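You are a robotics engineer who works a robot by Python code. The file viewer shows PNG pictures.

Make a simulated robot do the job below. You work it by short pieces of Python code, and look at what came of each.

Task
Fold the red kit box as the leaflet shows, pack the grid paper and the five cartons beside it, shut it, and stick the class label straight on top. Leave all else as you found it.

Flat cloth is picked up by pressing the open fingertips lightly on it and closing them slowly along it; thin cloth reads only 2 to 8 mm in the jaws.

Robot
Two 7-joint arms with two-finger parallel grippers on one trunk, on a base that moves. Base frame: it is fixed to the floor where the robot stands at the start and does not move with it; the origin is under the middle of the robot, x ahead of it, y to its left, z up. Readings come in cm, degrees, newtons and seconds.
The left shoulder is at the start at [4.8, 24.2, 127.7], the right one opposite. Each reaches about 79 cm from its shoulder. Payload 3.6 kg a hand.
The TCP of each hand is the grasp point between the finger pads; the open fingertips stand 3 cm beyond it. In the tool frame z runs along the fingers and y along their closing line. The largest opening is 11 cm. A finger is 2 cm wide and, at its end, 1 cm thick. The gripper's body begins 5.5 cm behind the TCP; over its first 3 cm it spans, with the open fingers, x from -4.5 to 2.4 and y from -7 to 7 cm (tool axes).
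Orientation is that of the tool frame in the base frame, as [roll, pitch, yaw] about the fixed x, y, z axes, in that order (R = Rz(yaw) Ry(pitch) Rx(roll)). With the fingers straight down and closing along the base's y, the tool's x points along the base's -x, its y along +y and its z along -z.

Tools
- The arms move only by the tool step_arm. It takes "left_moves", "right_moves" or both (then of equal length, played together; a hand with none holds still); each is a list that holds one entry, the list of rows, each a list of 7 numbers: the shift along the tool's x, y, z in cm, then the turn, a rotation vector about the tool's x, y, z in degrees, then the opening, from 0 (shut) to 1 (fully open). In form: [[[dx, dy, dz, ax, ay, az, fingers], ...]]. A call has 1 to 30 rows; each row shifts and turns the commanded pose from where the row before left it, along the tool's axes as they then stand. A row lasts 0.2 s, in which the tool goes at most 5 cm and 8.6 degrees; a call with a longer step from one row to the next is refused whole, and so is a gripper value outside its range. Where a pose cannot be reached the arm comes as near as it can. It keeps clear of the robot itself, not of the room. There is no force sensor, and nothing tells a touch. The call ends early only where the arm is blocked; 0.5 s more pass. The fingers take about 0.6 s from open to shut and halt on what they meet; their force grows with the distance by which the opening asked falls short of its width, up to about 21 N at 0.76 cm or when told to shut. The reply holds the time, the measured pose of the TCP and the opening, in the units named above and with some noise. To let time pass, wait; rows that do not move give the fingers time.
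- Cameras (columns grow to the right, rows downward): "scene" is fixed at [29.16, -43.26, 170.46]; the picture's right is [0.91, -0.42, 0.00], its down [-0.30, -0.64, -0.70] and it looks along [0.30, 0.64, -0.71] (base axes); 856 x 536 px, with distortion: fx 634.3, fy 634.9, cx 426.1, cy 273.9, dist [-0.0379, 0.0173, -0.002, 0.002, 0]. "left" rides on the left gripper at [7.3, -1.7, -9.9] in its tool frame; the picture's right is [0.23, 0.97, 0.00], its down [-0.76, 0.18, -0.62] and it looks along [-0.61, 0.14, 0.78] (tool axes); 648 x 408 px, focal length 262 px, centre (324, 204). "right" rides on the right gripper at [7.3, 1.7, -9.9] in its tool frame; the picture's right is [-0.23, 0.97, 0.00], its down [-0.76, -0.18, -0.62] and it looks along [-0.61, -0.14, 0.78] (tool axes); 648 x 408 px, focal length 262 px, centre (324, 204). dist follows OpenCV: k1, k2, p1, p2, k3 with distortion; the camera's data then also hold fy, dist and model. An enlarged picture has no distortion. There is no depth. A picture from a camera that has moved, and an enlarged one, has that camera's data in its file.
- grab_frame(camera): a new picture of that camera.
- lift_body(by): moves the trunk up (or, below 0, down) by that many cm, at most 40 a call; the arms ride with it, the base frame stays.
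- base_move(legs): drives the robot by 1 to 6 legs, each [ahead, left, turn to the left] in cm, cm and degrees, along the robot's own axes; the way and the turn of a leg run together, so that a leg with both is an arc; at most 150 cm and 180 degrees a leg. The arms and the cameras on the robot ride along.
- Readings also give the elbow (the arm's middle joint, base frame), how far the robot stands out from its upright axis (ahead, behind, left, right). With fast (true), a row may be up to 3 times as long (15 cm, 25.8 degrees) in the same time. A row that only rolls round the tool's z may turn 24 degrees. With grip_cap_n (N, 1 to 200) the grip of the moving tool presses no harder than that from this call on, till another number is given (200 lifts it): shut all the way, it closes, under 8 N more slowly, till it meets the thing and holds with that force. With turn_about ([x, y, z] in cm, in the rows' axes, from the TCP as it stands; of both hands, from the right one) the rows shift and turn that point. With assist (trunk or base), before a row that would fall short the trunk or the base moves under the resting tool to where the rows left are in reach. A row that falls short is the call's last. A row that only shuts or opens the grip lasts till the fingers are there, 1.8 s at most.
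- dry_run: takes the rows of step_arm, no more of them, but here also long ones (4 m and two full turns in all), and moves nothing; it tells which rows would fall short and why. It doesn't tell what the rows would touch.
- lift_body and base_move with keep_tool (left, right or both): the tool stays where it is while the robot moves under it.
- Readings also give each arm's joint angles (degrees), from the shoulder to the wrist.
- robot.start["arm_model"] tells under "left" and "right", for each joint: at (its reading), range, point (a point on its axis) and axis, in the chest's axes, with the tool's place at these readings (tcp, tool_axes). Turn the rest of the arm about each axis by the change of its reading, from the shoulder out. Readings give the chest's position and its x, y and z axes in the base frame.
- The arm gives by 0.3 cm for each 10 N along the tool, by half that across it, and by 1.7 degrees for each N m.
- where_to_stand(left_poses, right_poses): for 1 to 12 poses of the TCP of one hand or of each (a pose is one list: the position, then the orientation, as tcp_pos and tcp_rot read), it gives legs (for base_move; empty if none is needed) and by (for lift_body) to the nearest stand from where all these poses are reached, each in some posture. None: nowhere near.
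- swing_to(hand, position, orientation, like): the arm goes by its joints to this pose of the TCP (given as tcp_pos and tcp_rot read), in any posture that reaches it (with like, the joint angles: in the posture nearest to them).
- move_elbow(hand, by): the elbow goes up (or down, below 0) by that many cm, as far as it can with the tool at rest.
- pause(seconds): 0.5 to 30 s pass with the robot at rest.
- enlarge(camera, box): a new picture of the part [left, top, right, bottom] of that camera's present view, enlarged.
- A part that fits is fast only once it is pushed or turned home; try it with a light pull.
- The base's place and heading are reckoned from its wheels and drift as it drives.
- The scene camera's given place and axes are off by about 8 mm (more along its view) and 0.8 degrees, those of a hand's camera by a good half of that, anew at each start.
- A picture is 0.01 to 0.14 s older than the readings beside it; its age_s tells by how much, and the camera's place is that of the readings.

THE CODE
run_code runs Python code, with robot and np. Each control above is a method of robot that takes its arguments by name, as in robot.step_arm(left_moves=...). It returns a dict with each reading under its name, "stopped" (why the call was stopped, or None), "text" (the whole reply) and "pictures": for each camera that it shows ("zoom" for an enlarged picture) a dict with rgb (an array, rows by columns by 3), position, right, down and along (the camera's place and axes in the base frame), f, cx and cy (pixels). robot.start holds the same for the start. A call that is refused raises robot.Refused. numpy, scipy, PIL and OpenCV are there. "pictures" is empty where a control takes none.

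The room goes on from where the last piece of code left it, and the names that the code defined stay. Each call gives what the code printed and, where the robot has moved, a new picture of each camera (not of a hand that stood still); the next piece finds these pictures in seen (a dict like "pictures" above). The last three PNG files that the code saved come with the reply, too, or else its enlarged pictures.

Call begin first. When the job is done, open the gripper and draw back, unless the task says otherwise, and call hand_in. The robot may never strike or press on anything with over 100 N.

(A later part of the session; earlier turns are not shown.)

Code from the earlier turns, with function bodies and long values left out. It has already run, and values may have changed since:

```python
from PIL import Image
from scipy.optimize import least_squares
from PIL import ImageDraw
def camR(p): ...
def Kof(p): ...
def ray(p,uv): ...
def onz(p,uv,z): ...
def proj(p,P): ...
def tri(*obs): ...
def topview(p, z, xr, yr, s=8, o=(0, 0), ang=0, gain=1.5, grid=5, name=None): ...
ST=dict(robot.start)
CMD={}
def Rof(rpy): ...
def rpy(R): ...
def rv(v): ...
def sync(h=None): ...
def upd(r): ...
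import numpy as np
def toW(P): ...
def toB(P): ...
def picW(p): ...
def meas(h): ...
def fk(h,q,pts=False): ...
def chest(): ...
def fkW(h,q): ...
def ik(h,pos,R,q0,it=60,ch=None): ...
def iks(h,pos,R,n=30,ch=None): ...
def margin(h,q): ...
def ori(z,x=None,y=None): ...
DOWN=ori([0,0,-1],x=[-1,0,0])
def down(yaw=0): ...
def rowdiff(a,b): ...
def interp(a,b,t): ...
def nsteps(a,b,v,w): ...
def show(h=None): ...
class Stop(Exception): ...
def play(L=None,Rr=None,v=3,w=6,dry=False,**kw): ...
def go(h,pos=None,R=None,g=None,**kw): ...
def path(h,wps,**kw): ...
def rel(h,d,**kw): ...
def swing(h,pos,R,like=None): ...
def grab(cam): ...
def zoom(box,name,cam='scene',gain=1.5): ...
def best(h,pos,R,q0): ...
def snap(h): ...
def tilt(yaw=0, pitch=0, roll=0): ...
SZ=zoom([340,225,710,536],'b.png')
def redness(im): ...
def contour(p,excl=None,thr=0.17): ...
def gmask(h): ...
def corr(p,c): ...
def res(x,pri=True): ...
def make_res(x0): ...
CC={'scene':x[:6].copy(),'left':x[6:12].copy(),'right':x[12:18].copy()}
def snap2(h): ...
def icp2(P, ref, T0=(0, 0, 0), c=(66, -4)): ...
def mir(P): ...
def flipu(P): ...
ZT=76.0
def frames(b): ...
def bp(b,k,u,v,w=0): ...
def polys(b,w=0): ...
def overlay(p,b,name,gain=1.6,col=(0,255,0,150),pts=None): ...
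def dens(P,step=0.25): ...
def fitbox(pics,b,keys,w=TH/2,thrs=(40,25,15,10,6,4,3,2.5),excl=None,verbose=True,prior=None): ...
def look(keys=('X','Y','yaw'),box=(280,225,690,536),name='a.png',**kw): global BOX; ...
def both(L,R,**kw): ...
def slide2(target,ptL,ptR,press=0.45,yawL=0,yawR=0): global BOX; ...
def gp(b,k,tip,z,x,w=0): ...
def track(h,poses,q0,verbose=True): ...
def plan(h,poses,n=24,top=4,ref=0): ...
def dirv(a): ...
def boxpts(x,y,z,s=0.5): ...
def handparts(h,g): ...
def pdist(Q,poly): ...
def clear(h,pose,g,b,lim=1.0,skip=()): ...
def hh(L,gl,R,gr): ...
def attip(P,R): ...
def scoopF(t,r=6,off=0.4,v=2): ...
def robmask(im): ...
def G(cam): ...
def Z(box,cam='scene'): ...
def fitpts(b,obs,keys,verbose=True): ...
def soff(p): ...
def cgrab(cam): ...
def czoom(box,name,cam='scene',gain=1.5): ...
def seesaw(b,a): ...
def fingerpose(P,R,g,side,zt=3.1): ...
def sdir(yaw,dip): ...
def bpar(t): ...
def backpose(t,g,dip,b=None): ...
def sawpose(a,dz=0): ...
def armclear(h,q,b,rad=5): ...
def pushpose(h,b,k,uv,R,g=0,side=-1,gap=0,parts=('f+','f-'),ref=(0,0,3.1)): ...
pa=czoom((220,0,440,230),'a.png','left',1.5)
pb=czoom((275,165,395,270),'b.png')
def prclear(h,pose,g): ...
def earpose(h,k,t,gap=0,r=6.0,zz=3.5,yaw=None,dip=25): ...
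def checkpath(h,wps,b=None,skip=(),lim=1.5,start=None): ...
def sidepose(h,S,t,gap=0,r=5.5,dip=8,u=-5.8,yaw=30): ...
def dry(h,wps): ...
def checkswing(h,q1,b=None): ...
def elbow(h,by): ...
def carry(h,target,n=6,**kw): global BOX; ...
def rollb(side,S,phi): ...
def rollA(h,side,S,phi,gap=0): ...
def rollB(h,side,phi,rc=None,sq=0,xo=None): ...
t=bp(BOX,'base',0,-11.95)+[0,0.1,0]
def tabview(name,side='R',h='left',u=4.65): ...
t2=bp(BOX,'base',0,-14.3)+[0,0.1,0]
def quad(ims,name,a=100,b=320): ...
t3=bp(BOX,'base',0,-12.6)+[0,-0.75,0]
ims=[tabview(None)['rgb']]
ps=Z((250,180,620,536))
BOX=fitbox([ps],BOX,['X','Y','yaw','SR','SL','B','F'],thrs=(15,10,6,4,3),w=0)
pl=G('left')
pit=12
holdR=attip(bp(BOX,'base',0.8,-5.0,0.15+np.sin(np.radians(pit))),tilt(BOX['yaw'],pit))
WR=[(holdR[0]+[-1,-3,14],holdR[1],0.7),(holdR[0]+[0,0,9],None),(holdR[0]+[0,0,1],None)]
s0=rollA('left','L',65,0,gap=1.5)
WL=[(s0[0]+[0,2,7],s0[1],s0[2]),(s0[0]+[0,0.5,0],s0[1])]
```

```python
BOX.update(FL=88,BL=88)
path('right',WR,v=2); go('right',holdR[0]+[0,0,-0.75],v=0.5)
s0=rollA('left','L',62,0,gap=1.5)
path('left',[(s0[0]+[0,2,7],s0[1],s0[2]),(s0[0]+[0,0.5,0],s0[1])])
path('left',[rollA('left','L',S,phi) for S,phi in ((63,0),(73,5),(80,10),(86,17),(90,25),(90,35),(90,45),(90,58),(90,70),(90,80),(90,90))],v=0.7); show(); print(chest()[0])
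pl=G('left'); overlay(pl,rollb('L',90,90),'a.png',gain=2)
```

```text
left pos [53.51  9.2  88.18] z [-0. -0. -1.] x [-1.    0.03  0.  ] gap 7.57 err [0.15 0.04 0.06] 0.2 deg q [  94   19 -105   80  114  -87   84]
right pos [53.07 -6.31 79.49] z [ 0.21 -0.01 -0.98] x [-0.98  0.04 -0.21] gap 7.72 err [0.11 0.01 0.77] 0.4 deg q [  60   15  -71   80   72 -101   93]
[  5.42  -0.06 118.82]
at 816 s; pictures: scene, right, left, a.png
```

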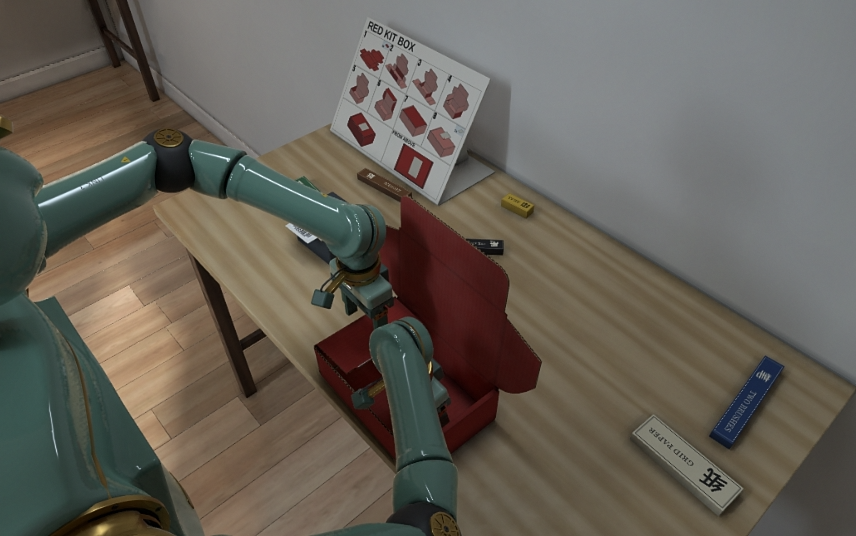

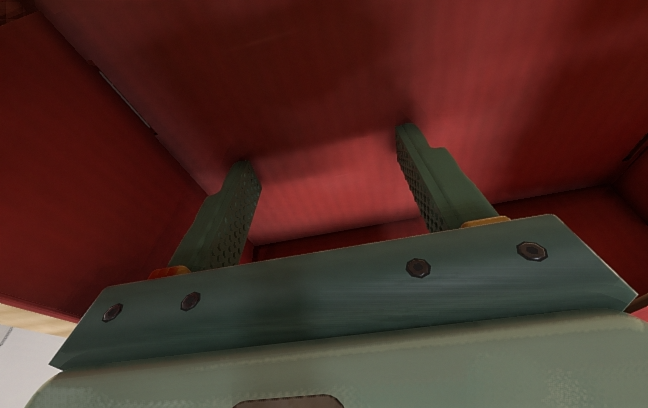

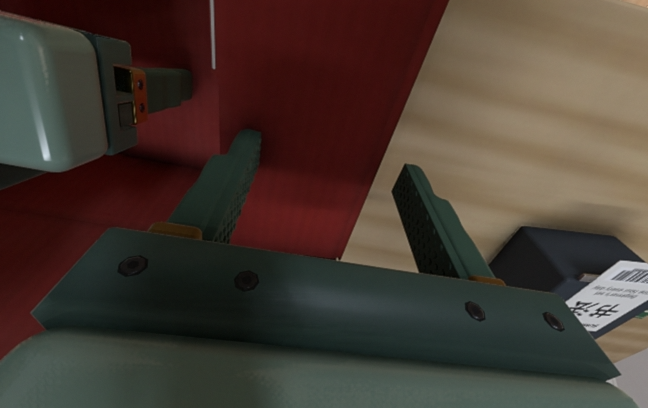

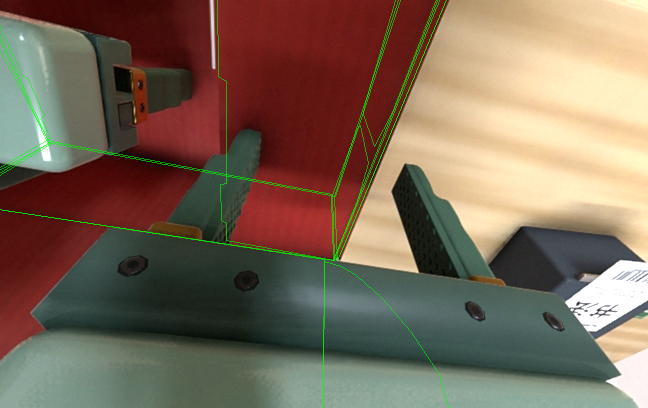

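```python
path('left',[rollB('left','L',phi) for phi in list(range(95,161,5))+[163]],v=0.45); show('left')
pz=CMD['left'][0].copy(); vhat=frames(BOX)['base'][0][:,1]; c0=bp(BOX,'base',0,0)
def atv(v,z): P=c0+vhat*v;P[2]=z;return P
go('left',atv(13.6-2.5/2+0.1,82.05),g=0.0,v=0.3,check=False); show('left')
z=82.05
for i in range(9):
    gap=ST['left_finger_gap']
    if gap<0.95: break
    z=min(82.6,z+0.13); go('left',atv(13.6-gap/2+0.25,z),v=0.3,check=False); print(z,meas('left')[0],ST['left_finger_gap'],meas('right')[0])
czoom((250,0,410,150),'b.png','left',gain=2.5);
```

```text
left pos [53.38 10.8  81.98] z [ 0. -0. -1.] x [-1.    0.03 -0.  ] gap 2.76 err [-0.04 -0.11  0.31] 0.3 deg q [  87   20 -106   75  107  -81   80]
left pos [53.45 11.09 81.85] z [-0.   -0.02 -1.  ] x [-1.    0.03  0.  ] gap 2.35 err [ 0.02 -0.03 -0.2 ] 0.9 deg q [  87   20 -105   76  107  -81   79]
82.17999999999999 [53.54 11.1  82.2 ] 2.3 [53.03 -6.22 79.47]
82.30999999999999 [53.54 11.19 82.12] 2.17 [53.08 -6.18 79.61]
82.43999999999998 [53.47 11.34 82.14] 2.08 [53.09 -6.15 79.62]
82.56999999999998 [53.48 11.48 82.41] 1.89 [53.1  -6.15 79.65]
82.6 [53.48 11.51 82.44] 1.84 [53.1  -6.14 79.65]
82.6 [53.47 11.54 82.44] 1.78 [53.1  -6.13 79.65]
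82.6 [53.42 11.48 82.39] 1.74 [53.1  -6.13 79.65]
82.6 [53.41 11.5  82.38] 1.73 [53.08 -6.12 79.55]
82.6 [53.41 11.5  82.38] 1.73 [53.08 -6.12 79.55]
at 827 s; pictures: scene, left, b.png
```

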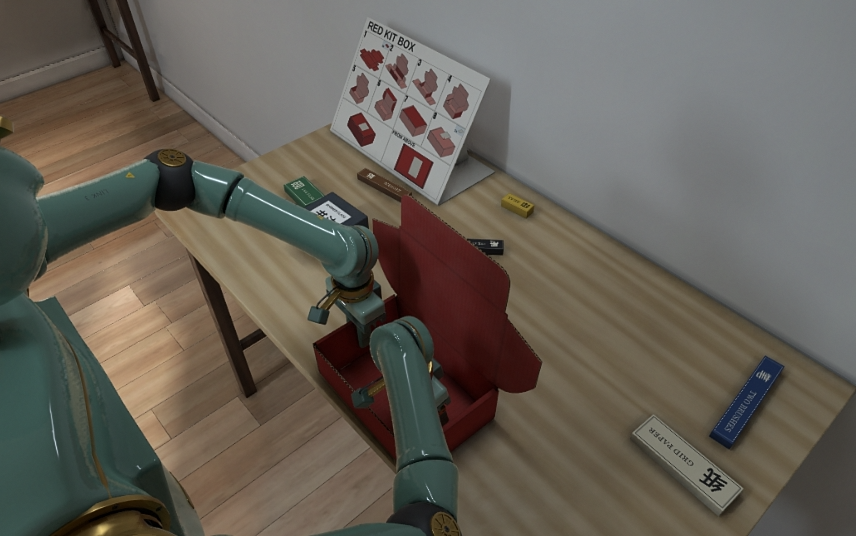

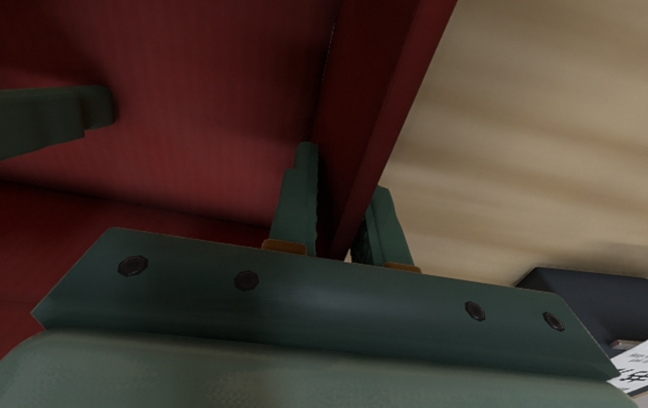

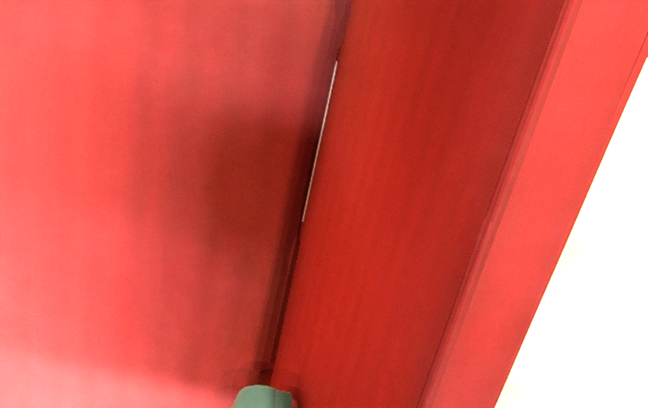

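```python
for i in range(7):
    rel('left',[0,0.15,0.05],v=0.3,check=False); upd(robot.pause(seconds=1)); print(CMD['left'][0],meas('left')[0],ST['left_finger_gap'],meas('right')[0])
    if ST['left_finger_gap']<0.95: break
czoom((250,0,410,150),'b.png','left',gain=2.5);
```

```text
[53.45 11.8  82.65] [53.63 11.91 82.46] 0.95 [53.12 -6.11 79.53]
[53.45 11.95 82.7 ] [53.52 11.87 82.59] 0.89 [53.11 -6.12 79.55]
at 831 s; pictures: scene, left, b.png
```

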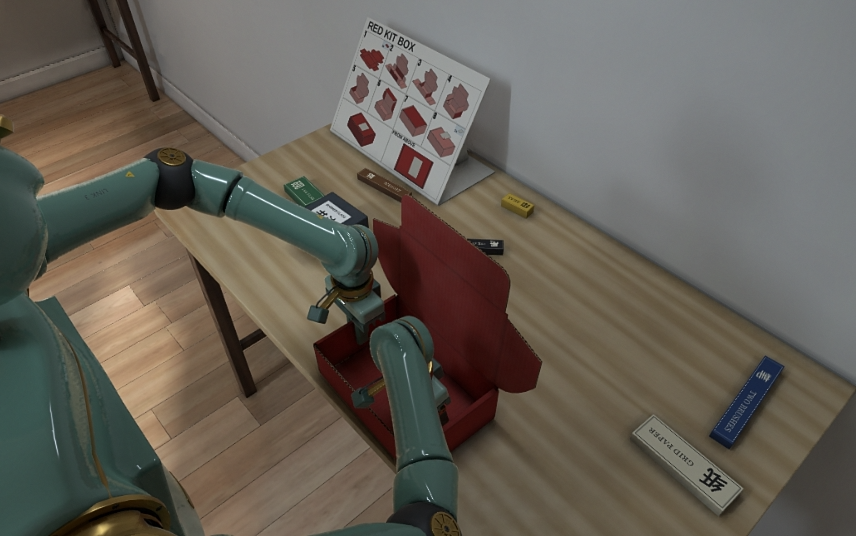

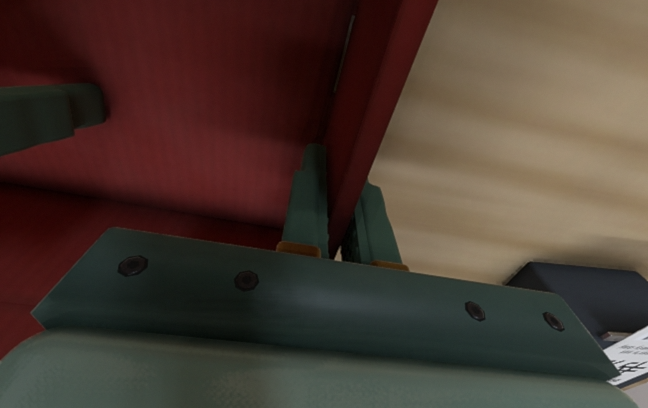

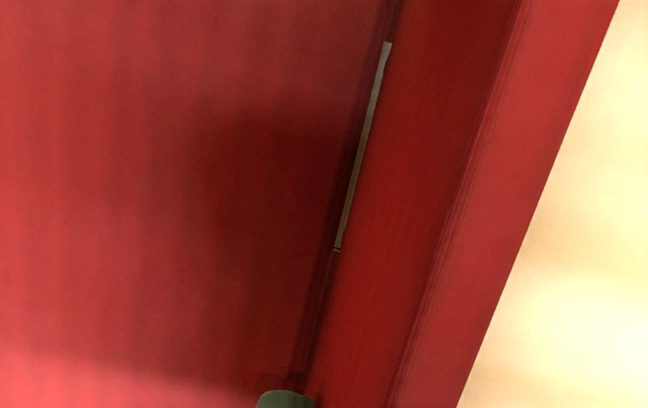

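```python
def rotabout(pose,P,R): return R@(pose[0]-P)+P,R@pose[1]
rel('left',[0,-0.05,-0.45],v=0.25,check=False)
piv=CMD['left'][0]+[0,0,2.4]
pz=rotabout(CMD['left'],piv,rv([2.5,0,0])); go('left',*pz,v=0.2,w=0.8,check=False); show('left')
czoom((250,0,410,150),'a.png','left',gain=2.5)
go('left',g=1.15/11,check=False); robot.pause(seconds=1)
rel('left',[0,0.1,-0.4],v=0.2,check=False); show('left')
robot.pause(seconds=10)
czoom((250,0,410,150),'b.png','left',gain=2.5)
go('left',R=down(BOX['yaw']),g=0.3,w=1,check=False); upd(robot.pause(seconds=2))
czoom((250,0,410,150),'c.png','left',gain=2.5);
```

```text
left pos [53.5  11.97 82.33] z [ 0.    0.02 -1.  ] x [-1.    0.03 -0.  ] gap 0.89 err [ 0.05 -0.04  0.08] 1.5 deg q [  88   21 -106   76  107  -82   80]
left pos [53.48 11.95 82.12] z [-0.    0.04 -1.  ] x [-1.    0.03  0.  ] gap 1.25 err [ 0.03 -0.16  0.27] 0.3 deg q [  88   20 -106   76  107  -83   80]
at 849 s; pictures: scene, left, a.png, b.png, c.png
```

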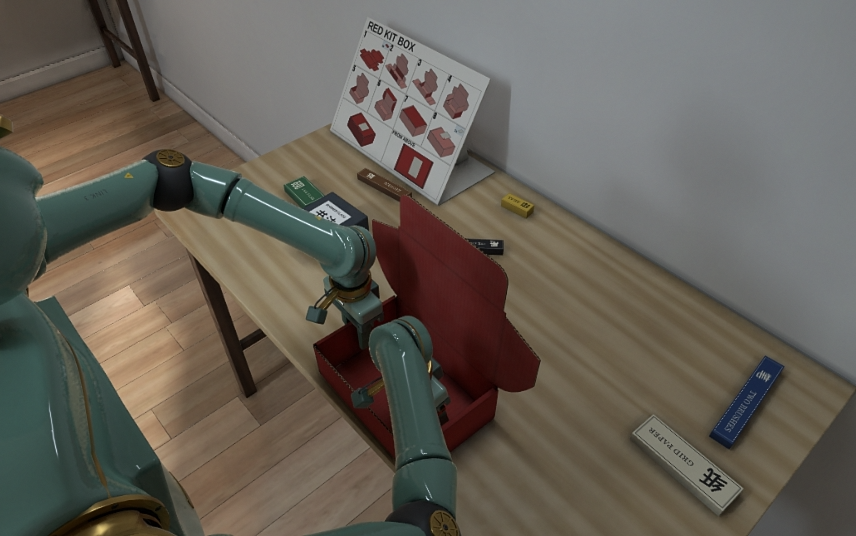

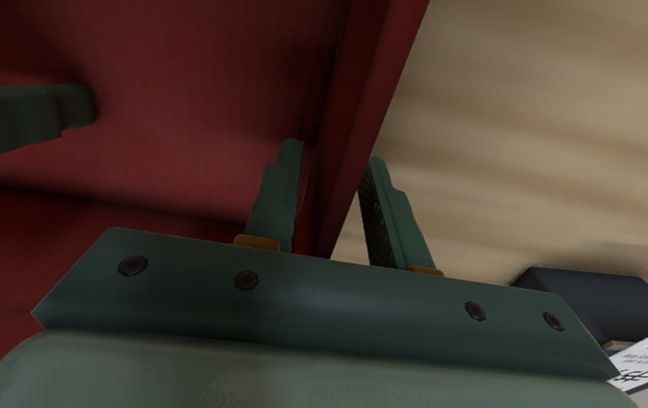

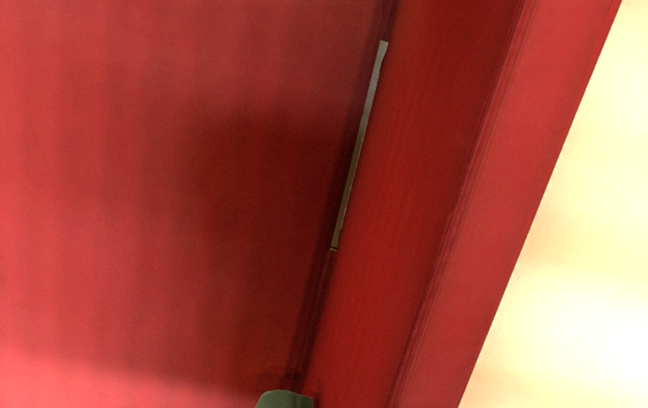

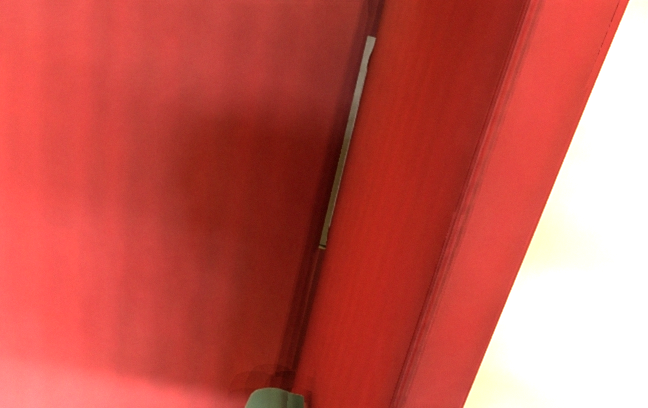

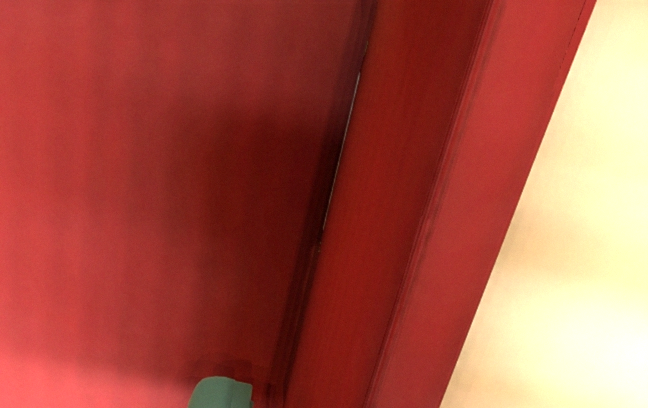

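```python
BOX.update(SL=90,sL=90,IL=90)
rel('left',[0,0,10],v=1.5); go('left',[50,26,96],down(-45),0.0)
rel('right',[0,0,1.5],v=0.6); rel('right',[-1,2,9],v=2)
ps=Z((250,180,620,536)); BOX=fitbox([ps],BOX,['X','Y','yaw','B','F'],thrs=(10,6,4,3),w=0)
Rv=tilt(BOX['yaw']+90,42); pv=attip(bp(BOX,'base',0,9.5,1.8),Rv)
WR=[([51.5,0,91],tilt(45,12),0.9),([52.5,2.5,89],tilt(88,20),0.9),(pv[0]+[0,0,6],Rv),pv]
o=checkpath('right',WR,lim=1.0)
if not o:
    path('right',WR,v=1.5); robot.pause(seconds=0.5); show('right')
    quad([tabview(None,'L','right',u)['rgb'] for u in (-4.65,4.65)],'a.png',90,330)
```

```text
{'X': 53.0, 'Y': -1.02, 'yaw': -2.01, 'B': 87.48, 'F': 89.52} res 0.47 used [0.85]
right clear {} ik 0.0 [ 50   3 -48  62  86 -76 -35]
right pos [53.55  6.43 80.2 ] z [ 0.02  0.67 -0.74] x [-0.03 -0.74 -0.67] gap 9.93 err [0.29 0.03 0.02] 0.3 deg q [ 51   3 -49  61  87 -75 -35]
at 861 s; pictures: scene, right, left, a.png
```

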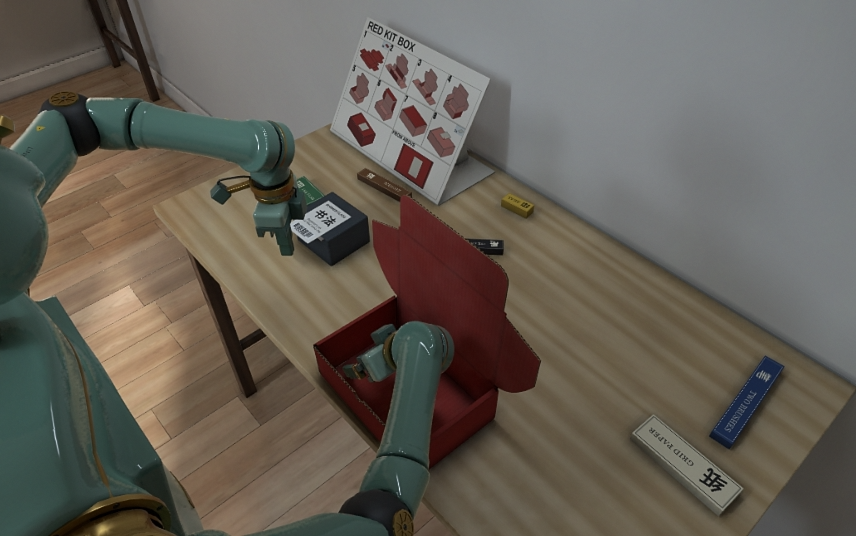

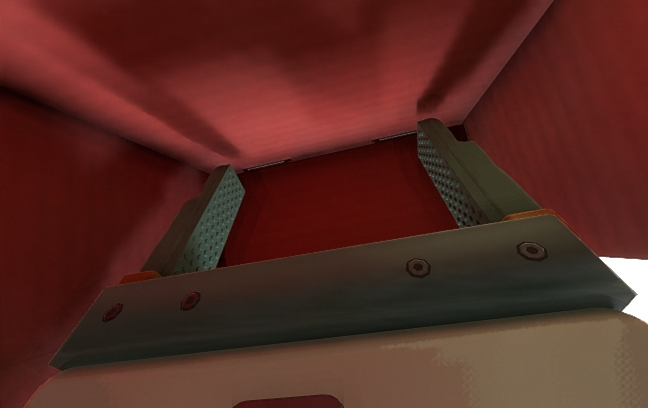

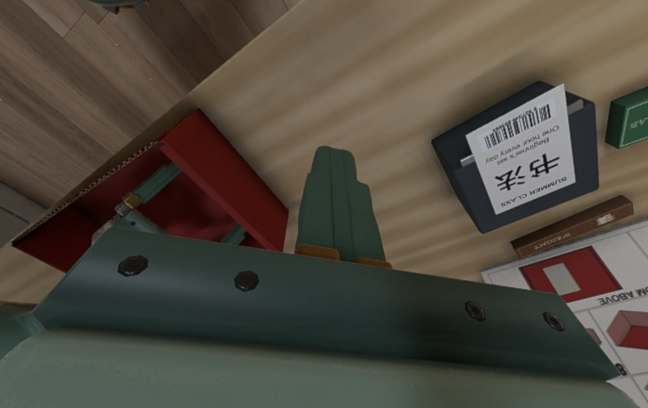

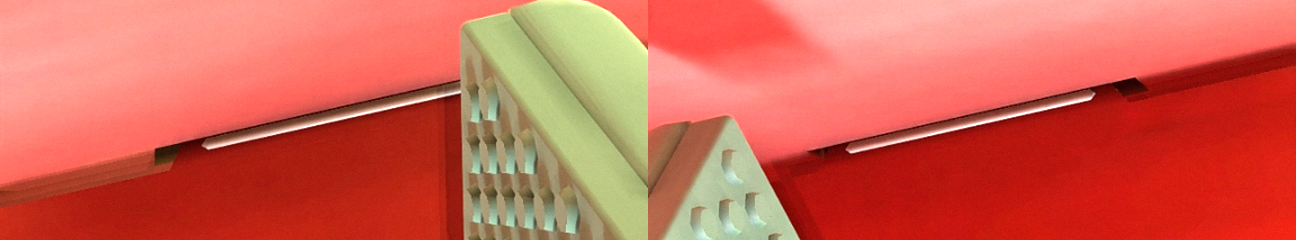

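```python
t=bp(BOX,'base',0,12.5)
Rl=down(BOX['yaw']-90)
WL=[([t[0],t[1]+8,95],Rl,0.0),([t[0],t[1]+1,91],None),([t[0],t[1],88.6],None)]
checkpath('left',WL); path('left',WL,v=2)
ims=[]
for z in (87.9,87.6,87.3,86.9):
    go('left',[t[0],t[1],z],v=0.3); print(z,meas('left')[0]); ims.append(tabview(None,'L','right',4.65)['rgb'])
quad(ims,'a.png',90,330)
```

```text
left clear {'f+:SL': 1.0, 'f+:sL': 1.0, 'f+:IL': 1.0, 'f-:SL': 1.0, 'f-:sL': 1.0, 'f-:IL': 1.0} ik 0.0 [ 87  24 -93  83 110 -98  -3]
87.9 [53.63 11.69 88.15]
87.6 [53.61 11.51 87.78]
87.3 [53.64 11.45 87.65]
86.9 [53.63 11.42 87.61]
at 867 s; pictures: scene, left, a.png
```

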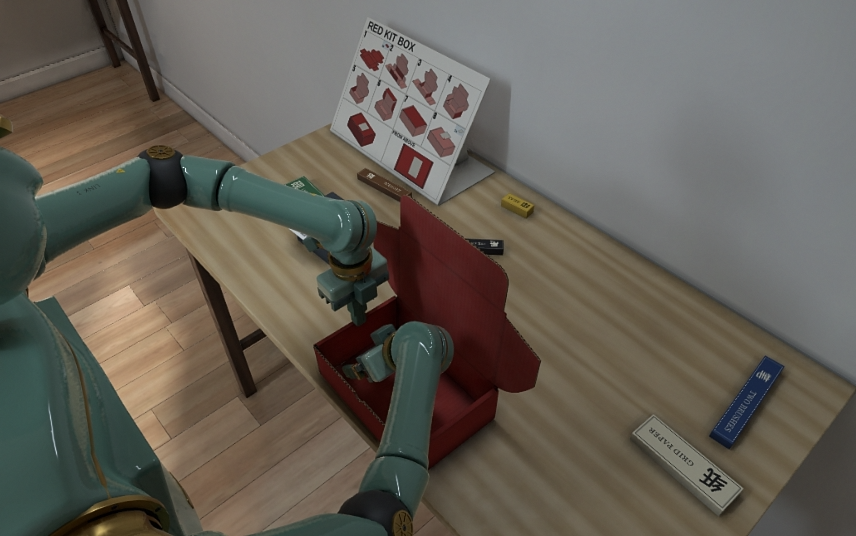

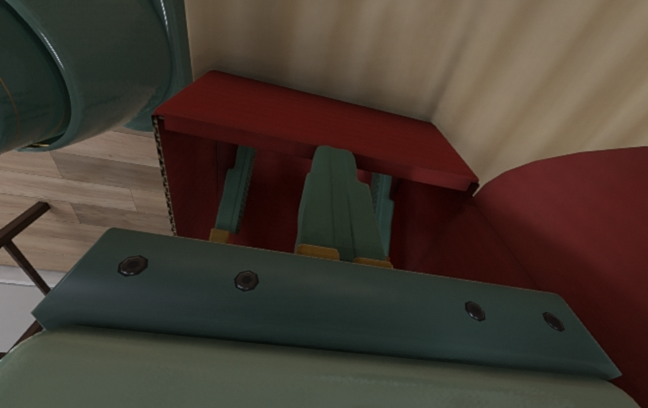

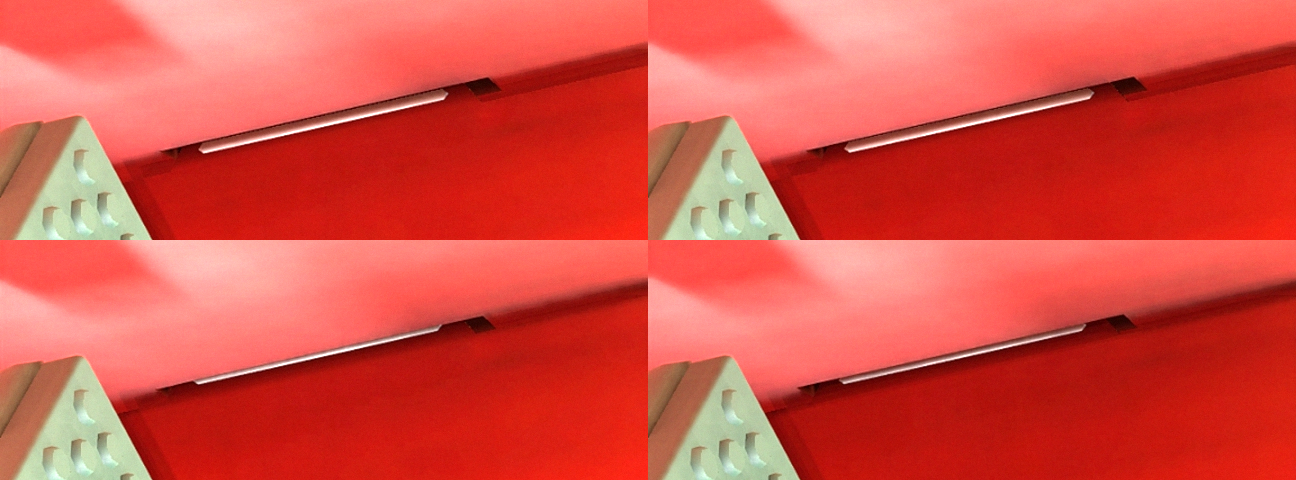

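```python
robot.pause(seconds=25)
rel('left',[0,0,2],v=0.5); robot.pause(seconds=5)
quad([tabview(None,'L','right',u)['rgb'] for u in (-4.65,4.65)],'a.png',90,330)
path('left',[([52,18,95],None),([50,32,97],DOWN)])
WR=[(CMD['right'][0]+[0,-1.5,8],None),([51,-2,93],tilt(70,15)),([48,-14,97],tilt(20,0)),([45,-40,100],DOWN)]
checkpath('right',WR); path('right',WR)
ps=Z((250,180,620,536)); BOX=fitbox([ps],BOX,['X','Y','yaw','B','F','Lid'],thrs=(10,6,4,3),w=0); overlay(ps,BOX,'b.png',gain=2)
```

```text
right clear {} ik 0.0 [  79   72  -66  107  127 -120   74]
{'X': 53.01, 'Y': -1.01, 'yaw': -2.03, 'B': 86.32, 'F': 89.32, 'Lid': 1.37} res 0.61 used [1.0]
at 909 s; pictures: scene, right, left, a.png, b.png
```

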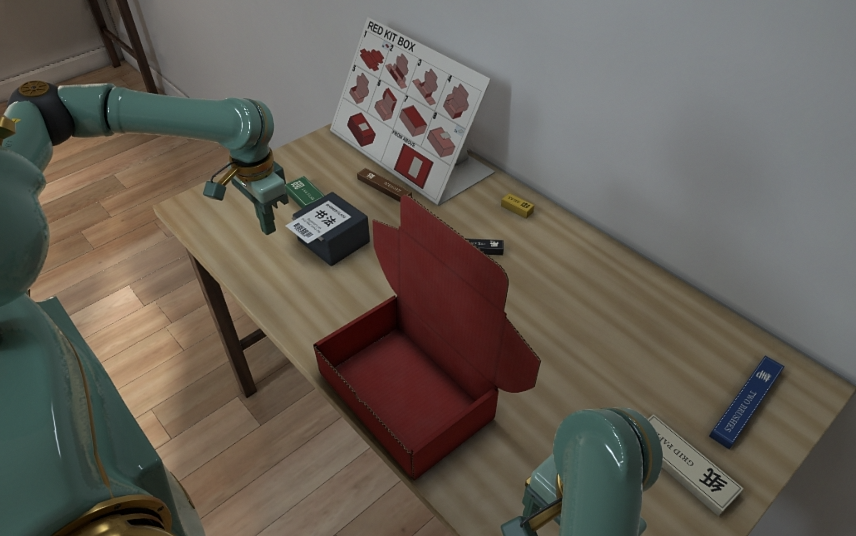

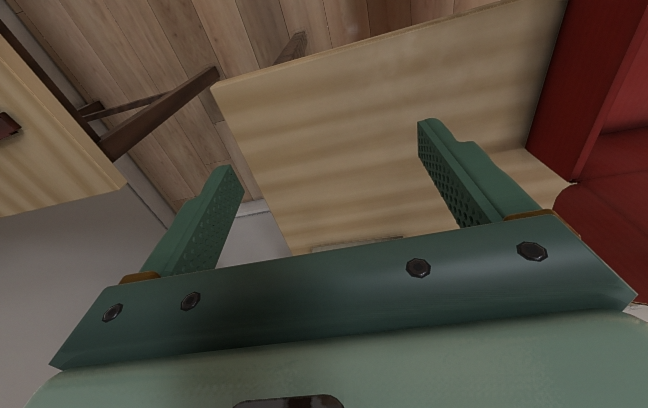

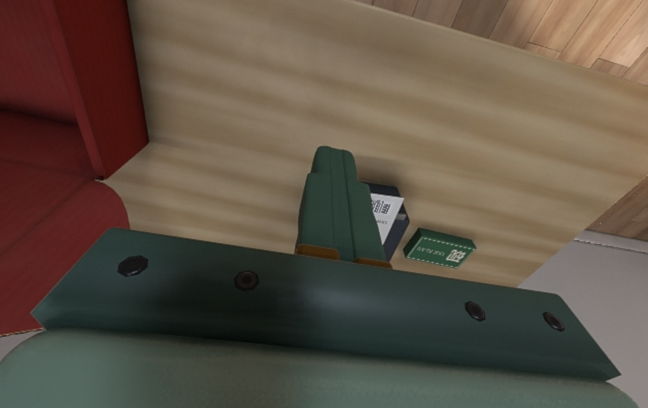

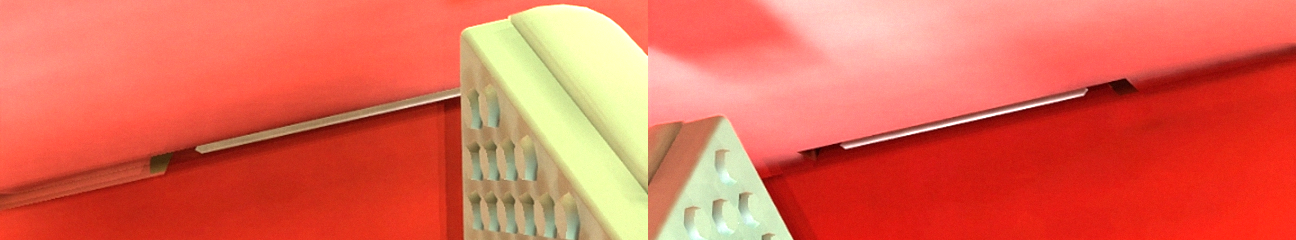

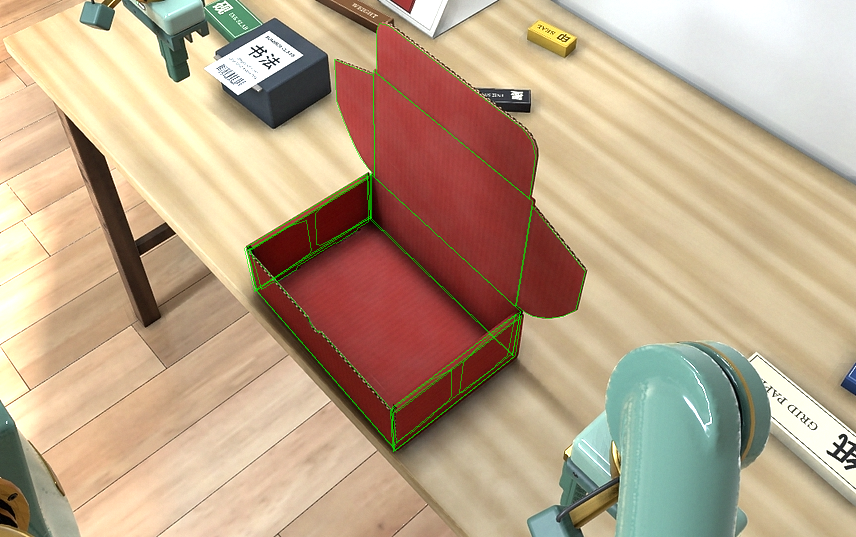

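```python
go('right',[36,-44,98],DOWN)
pA=czoom((615,340,800,530),'a.png',gain=2)
pB=czoom((270,160,420,230),'b.png',gain=1.6)
pC=czoom((450,185,550,265),'c.png',gain=1.6)
```

```text
at 910 s; pictures: scene, right, a.png, b.png, c.png
```

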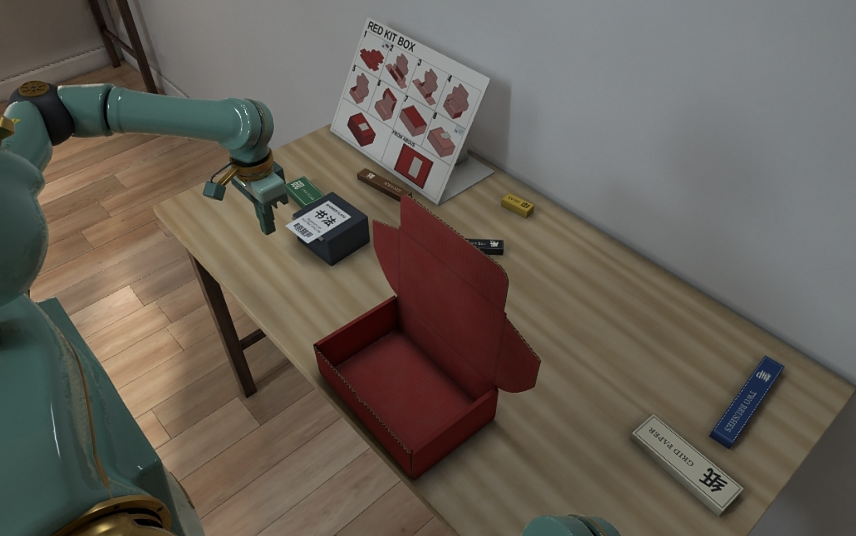

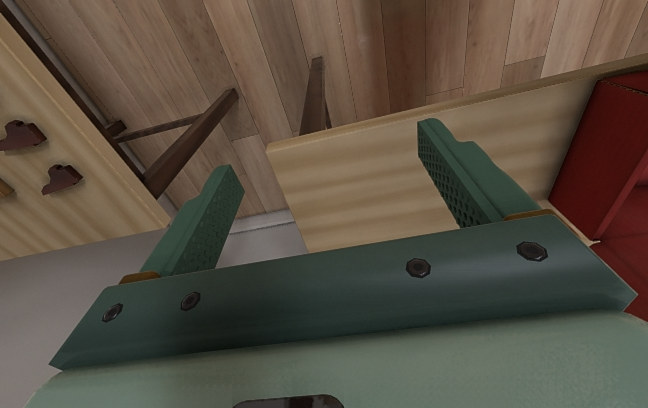

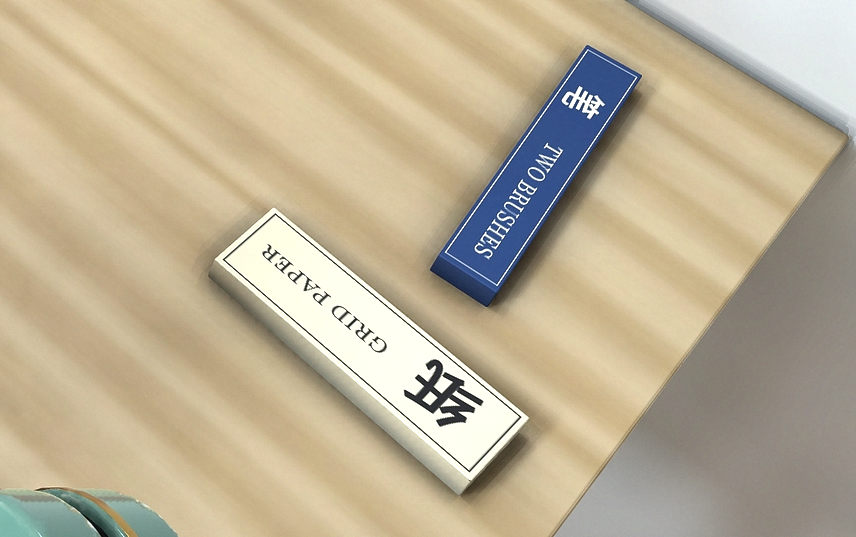

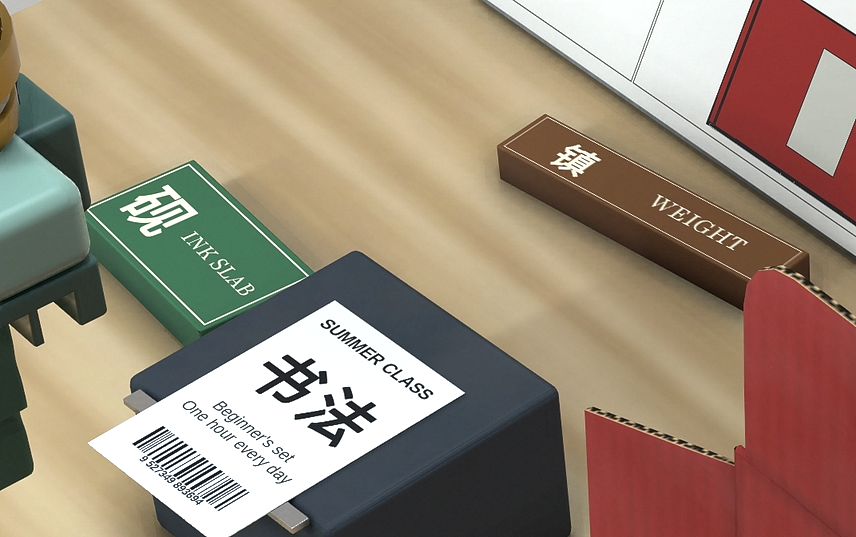

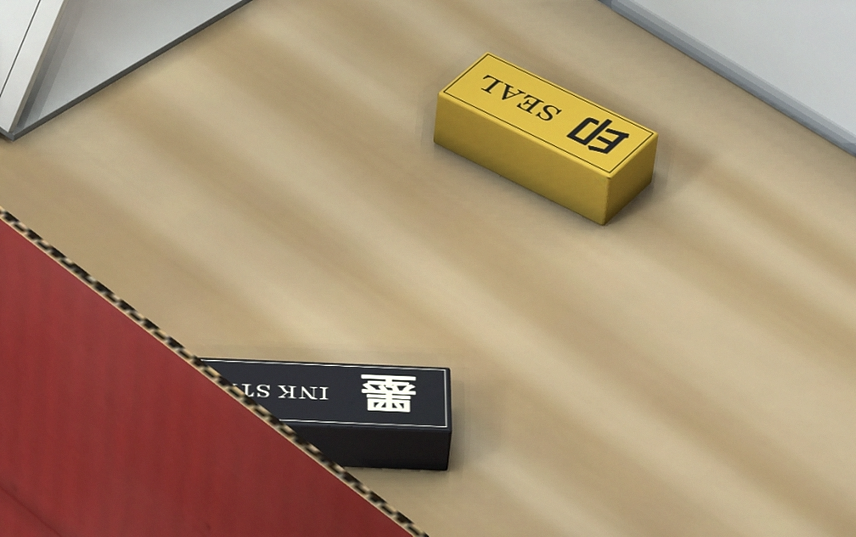

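```python
def corner(x,sl,sw,top):
    a=np.radians(x[2]);return np.array([x[0]+sl*x[3]/2*np.cos(a)-sw*x[4]/2*np.sin(a),x[1]+sl*x[3]/2*np.sin(a)+sw*x[4]/2*np.cos(a),ZT+top*x[5]])
def fitcub(obs,x0):
    s=least_squares(lambda x:np.concatenate([proj(p,corner(x,*c))-np.array(px)-.5 for p,c,px in obs]),x0)
    print(s.x,'res',np.abs(s.fun).max().round(1));return s.x
SZw=soff(corr(SZ,CC['scene']))
IT={}
# long axis yaw; sl=+1 along it, sw=+1 to its left
IT['grid']=fitcub([(pA,(1,1,1),(214,260)),(pA,(1,-1,1),(275,208)),(pA,(-1,-1,1),(529,418)),(pA,(-1,1,1),(469,481)),(pA,(1,1,0),(208,275)),(pA,(-1,1,0),(460,495))],[77,-41,90,17,5,2.5])
IT['brush']=fitcub([(pA,(1,1,1),(586,45)),(pA,(1,-1,1),(643,74)),(pA,(-1,-1,1),(497,289)),(pA,(-1,1,1),(439,255)),(pA,(-1,1,0),(429,270)),(pA,(-1,-1,0),(487,306))],[95,-42,5,21,3,2])
IT['weight']=fitcub([(pB,(1,1,1),(497,145)),(pB,(1,-1,1),(546,114)),(pB,(-1,-1,1),(809,252)),(pB,(1,1,0),(500,178)),(pb,(-1,1,1),(780,170)),(pb,(-1,1,0),(779,201)),(pb,(-1,-1,1),(822,139)),(pb,(1,1,1),(541,46))],[86,46,97,15,3,2.4])
IT['slab']=fitcub([(pB,(1,1,1),(86,210)),(pB,(1,-1,1),(192,160)),(pB,(-1,1,1),(203,332)),(pa,(-1,1,1),(458,299)),(pa,(-1,-1,1),(427,360)),(pa,(1,1,1),(566,331))][:3]+[(pa,(1,1,1),(566,331))],[70,57,90,10,5,2.2])
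IT['seal']=fitcub([(pC,(1,1,1),(438,93)),(pC,(1,-1,1),(489,53)),(pC,(-1,-1,1),(659,133)),(pC,(-1,1,1),(609,177)),(pC,(1,1,0),(434,141)),(pC,(-1,1,0),(604,224)),(pC,(-1,-1,0),(653,180))],[104,20,100,7,3,3])
IT['stick']=fitcub([(pC,(-1,-1,1),(451,368)),(pC,(-1,1,1),(450,430)),(pC,(-1,1,0),(447,470)),(SZw,(1,-1,1),(319,22)),(SZw,(1,1,1),(317,37)),(SZw,(1,1,0),(317,48))],[89,16,135,9,3,2])
print(onz(pB,[(465,0),(856,265)],ZT),onz(pC,[(8,138),(250,0)],ZT),onz(pA,[(630,0),(850,140),(552,536)],ZT))
```

```text
[ 77.74 -41.46  86.73  17.1    5.68   1.69] res 0.7
[ 96.07 -42.35   4.69  20.93   3.55   1.85] res 1.7
[87.44 46.56 97.6  14.96  3.12  1.69] res 3.9
[72.46 58.01 86.78  9.88  5.46  0.63] res 13.7
[105.29  19.88  98.32   6.97   2.98   2.06] res 1.7
[ 89.72  15.84 133.35   8.9    2.88   1.77] res 0.8
[[91.9  65.39 76.  ]
 [92.35 39.06 76.  ]] [[ 92.57  33.21  76.  ]
 [104.16  32.99  76.  ]] [[113.81 -39.59  76.  ]
 [113.34 -54.33  76.  ]
 [ 76.06 -54.31  76.  ]]
at 910 s; pictures: none, as the robot has not moved
```

```python
pr=G('right'); print('other table',onz(pr,[(0,10),(172,225),(0,270)],76))
W=[([34,-42,96],ori(sdir(110,45),x=[0,1,0.5])),([31,-36,96],ori(sdir(120,5),x=[0,0,1]))]
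checkpath('right',W); path('right',W); robot.pause(seconds=0.5)
pr=G('right')
I=Image.fromarray(np.clip(pr['rgb']*1.6,0,255).astype(np.uint8)).resize((1296,816));D=ImageDraw.Draw(I,'RGBA')
for X in (0,10,20,30,40):
    uv=proj(pr,[[X,0,z] for z in range(20,111,5)])*2;D.line([tuple(a) for a in uv],fill=(255,255,0,160));D.text(tuple(uv[11]),'X%d'%X,fill=(255,0,255,255))
for z in (40,60,70,80,90,100):
    uv=proj(pr,[[X,0,z] for X in range(0,41,5)])*2;D.line([tuple(a) for a in uv],fill=(0,255,255,160));D.text(tuple(uv[-1]),'z%d'%z,fill=(255,0,255,255))
I.save('a.png'); print(toW(list(ST['robot x, y, heading'][:2])+[0]),chest()[0],ST['stands out'])
```

```text
other table [[  22.4   -73.35   76.  ]
 [  51.97  -74.13   76.  ]
 [  54.56 -114.1    76.  ]]
right clear {} ik 34.6 [ 131   67 -145   74  162 -146  114]
Traceback (most recent call last):
  File "code96", line 3, in <module>
    checkpath('right',W); path('right',W); robot.pause(seconds=0.5)
                          ~~~~^^^^^^^^^^^
Stop: precheck right row 15/25 e=0.7 q=[  69.   89.  -74.   97.  162. -108.  120.] pos=[ 34.12 -42.12  96.12]
at 910 s; pictures: none, as the robot has not moved
```

```python
W=[([38,-42,98],tilt(60,10)),([36,-36,97],tilt(118,45))]
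checkpath('right',W); path('right',W); robot.pause(seconds=0.5)
pr=G('right')
I=Image.fromarray(np.clip(pr['rgb']*1.6,0,255).astype(np.uint8)).resize((1296,816));D=ImageDraw.Draw(I,'RGBA')
for X in (0,10,20,30,40):
    uv=proj(pr,[[X,0,z] for z in range(20,111,5)])*2;D.line([tuple(a) for a in uv],fill=(255,255,0,160));D.text(tuple(uv[11]),'X%d'%X,fill=(255,0,255,255))
for z in (40,60,70,80,90,100):
    uv=proj(pr,[[X,0,z] for X in range(0,41,5)])*2;D.line([tuple(a) for a in uv],fill=(0,255,255,160));D.text(tuple(uv[-1]),'z%d'%z,fill=(255,0,255,255))
I.crop((200,0,1200,620)).save('a.png'); print(toW(list(ST['robot x, y, heading'][:2])+[0]),chest()[0],ST['stands out'])
```

```text
right clear {} ik 0.5 [  71   81  -74  101  162 -108  -68]
[0.23 0.13 0.  ] [  5.61  -0.   118.58] [55.6, 29.6, 55.8, 60.8]
at 915 s; pictures: scene, right, a.png
```

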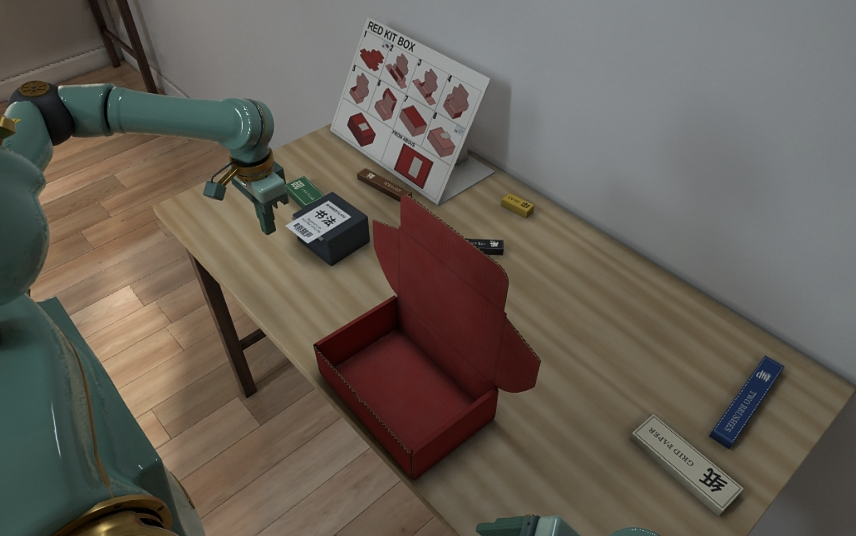

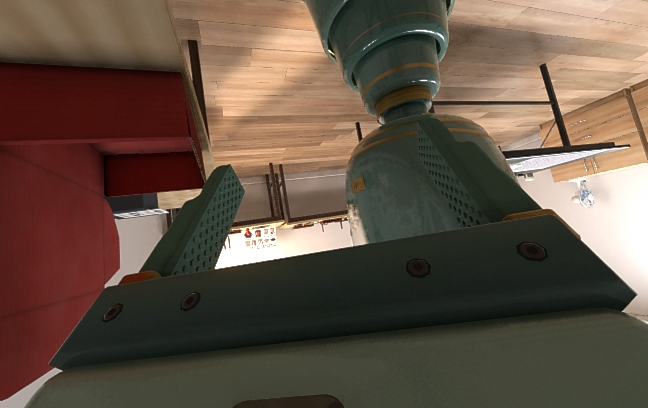

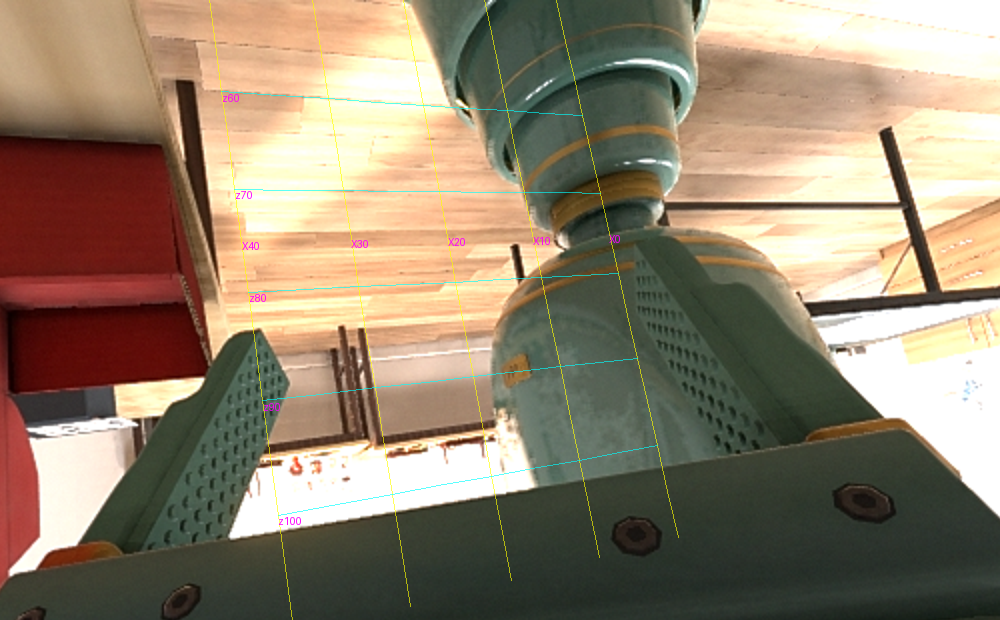

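```python
path('right',[([40,-40,99],tilt(60,10)),([46,-33,101],DOWN)])
go('left',[38,41,105],DOWN)
r=upd(robot.base_move(legs=[[17.5,-7,0]])); sync(); print(toW(list(r['robot x, y, heading'][:2])+[0]),r['robot x, y, heading'][2],r['stands out'])
r=upd(robot.lift_body(by=-10)); sync(); print(chest()[0]); show()
x=IT['brush']
def gripB(x,pit,off=0,yaw=None,zt=0.35):
    a=x[2] if yaw is None else yaw
    R=tilt(a,pit);P=np.array([x[0],x[1],ZT+zt+np.sin(np.radians(abs(pit)))])+off*np.array(dirv(a));return attip(P,R)
for pit in (10,15,20):
    g=gripB(x,pit,-2); print(pit,ik('right',g[0],g[1],ST['right_joint angles']))
```

```text
[17.98 -7.27  0.  ] 17.4 [50.9, 31.6, 61.5, 58.0]
[ 26.98  -7.05 108.77]
left pos [55.79 33.88 95.09] z [-0.01 -0.   -1.  ] x [-1.    0.    0.01] gap 0.0 err [0. 0. 0.] 0.0 deg q [  94   90  -68  126  140 -123   79]
right pos [ 63.5  -40.06  91.13] z [ 0.   -0.01 -1.  ] x [-1.  0. -0.] gap 9.93 err [0. 0. 0.] 0.0 deg q [  96   70  -76  118  130 -119   89]
10 (array([ 93.64,  12.13, -51.84,   4.  ,  78.64, -82.45,   9.54]), np.float64(2.5127700130532062))
15 (array([ 91.79,  15.96, -62.62,  11.15,  89.28, -78.24,  10.89]), np.float64(0.8633127216860917))
20 (array([ 87.66,  22.95, -61.89,  26.4 ,  87.42, -77.18,  17.57]), np.float64(0.014492921378897274))
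at 926 s; pictures: scene, right, left
```

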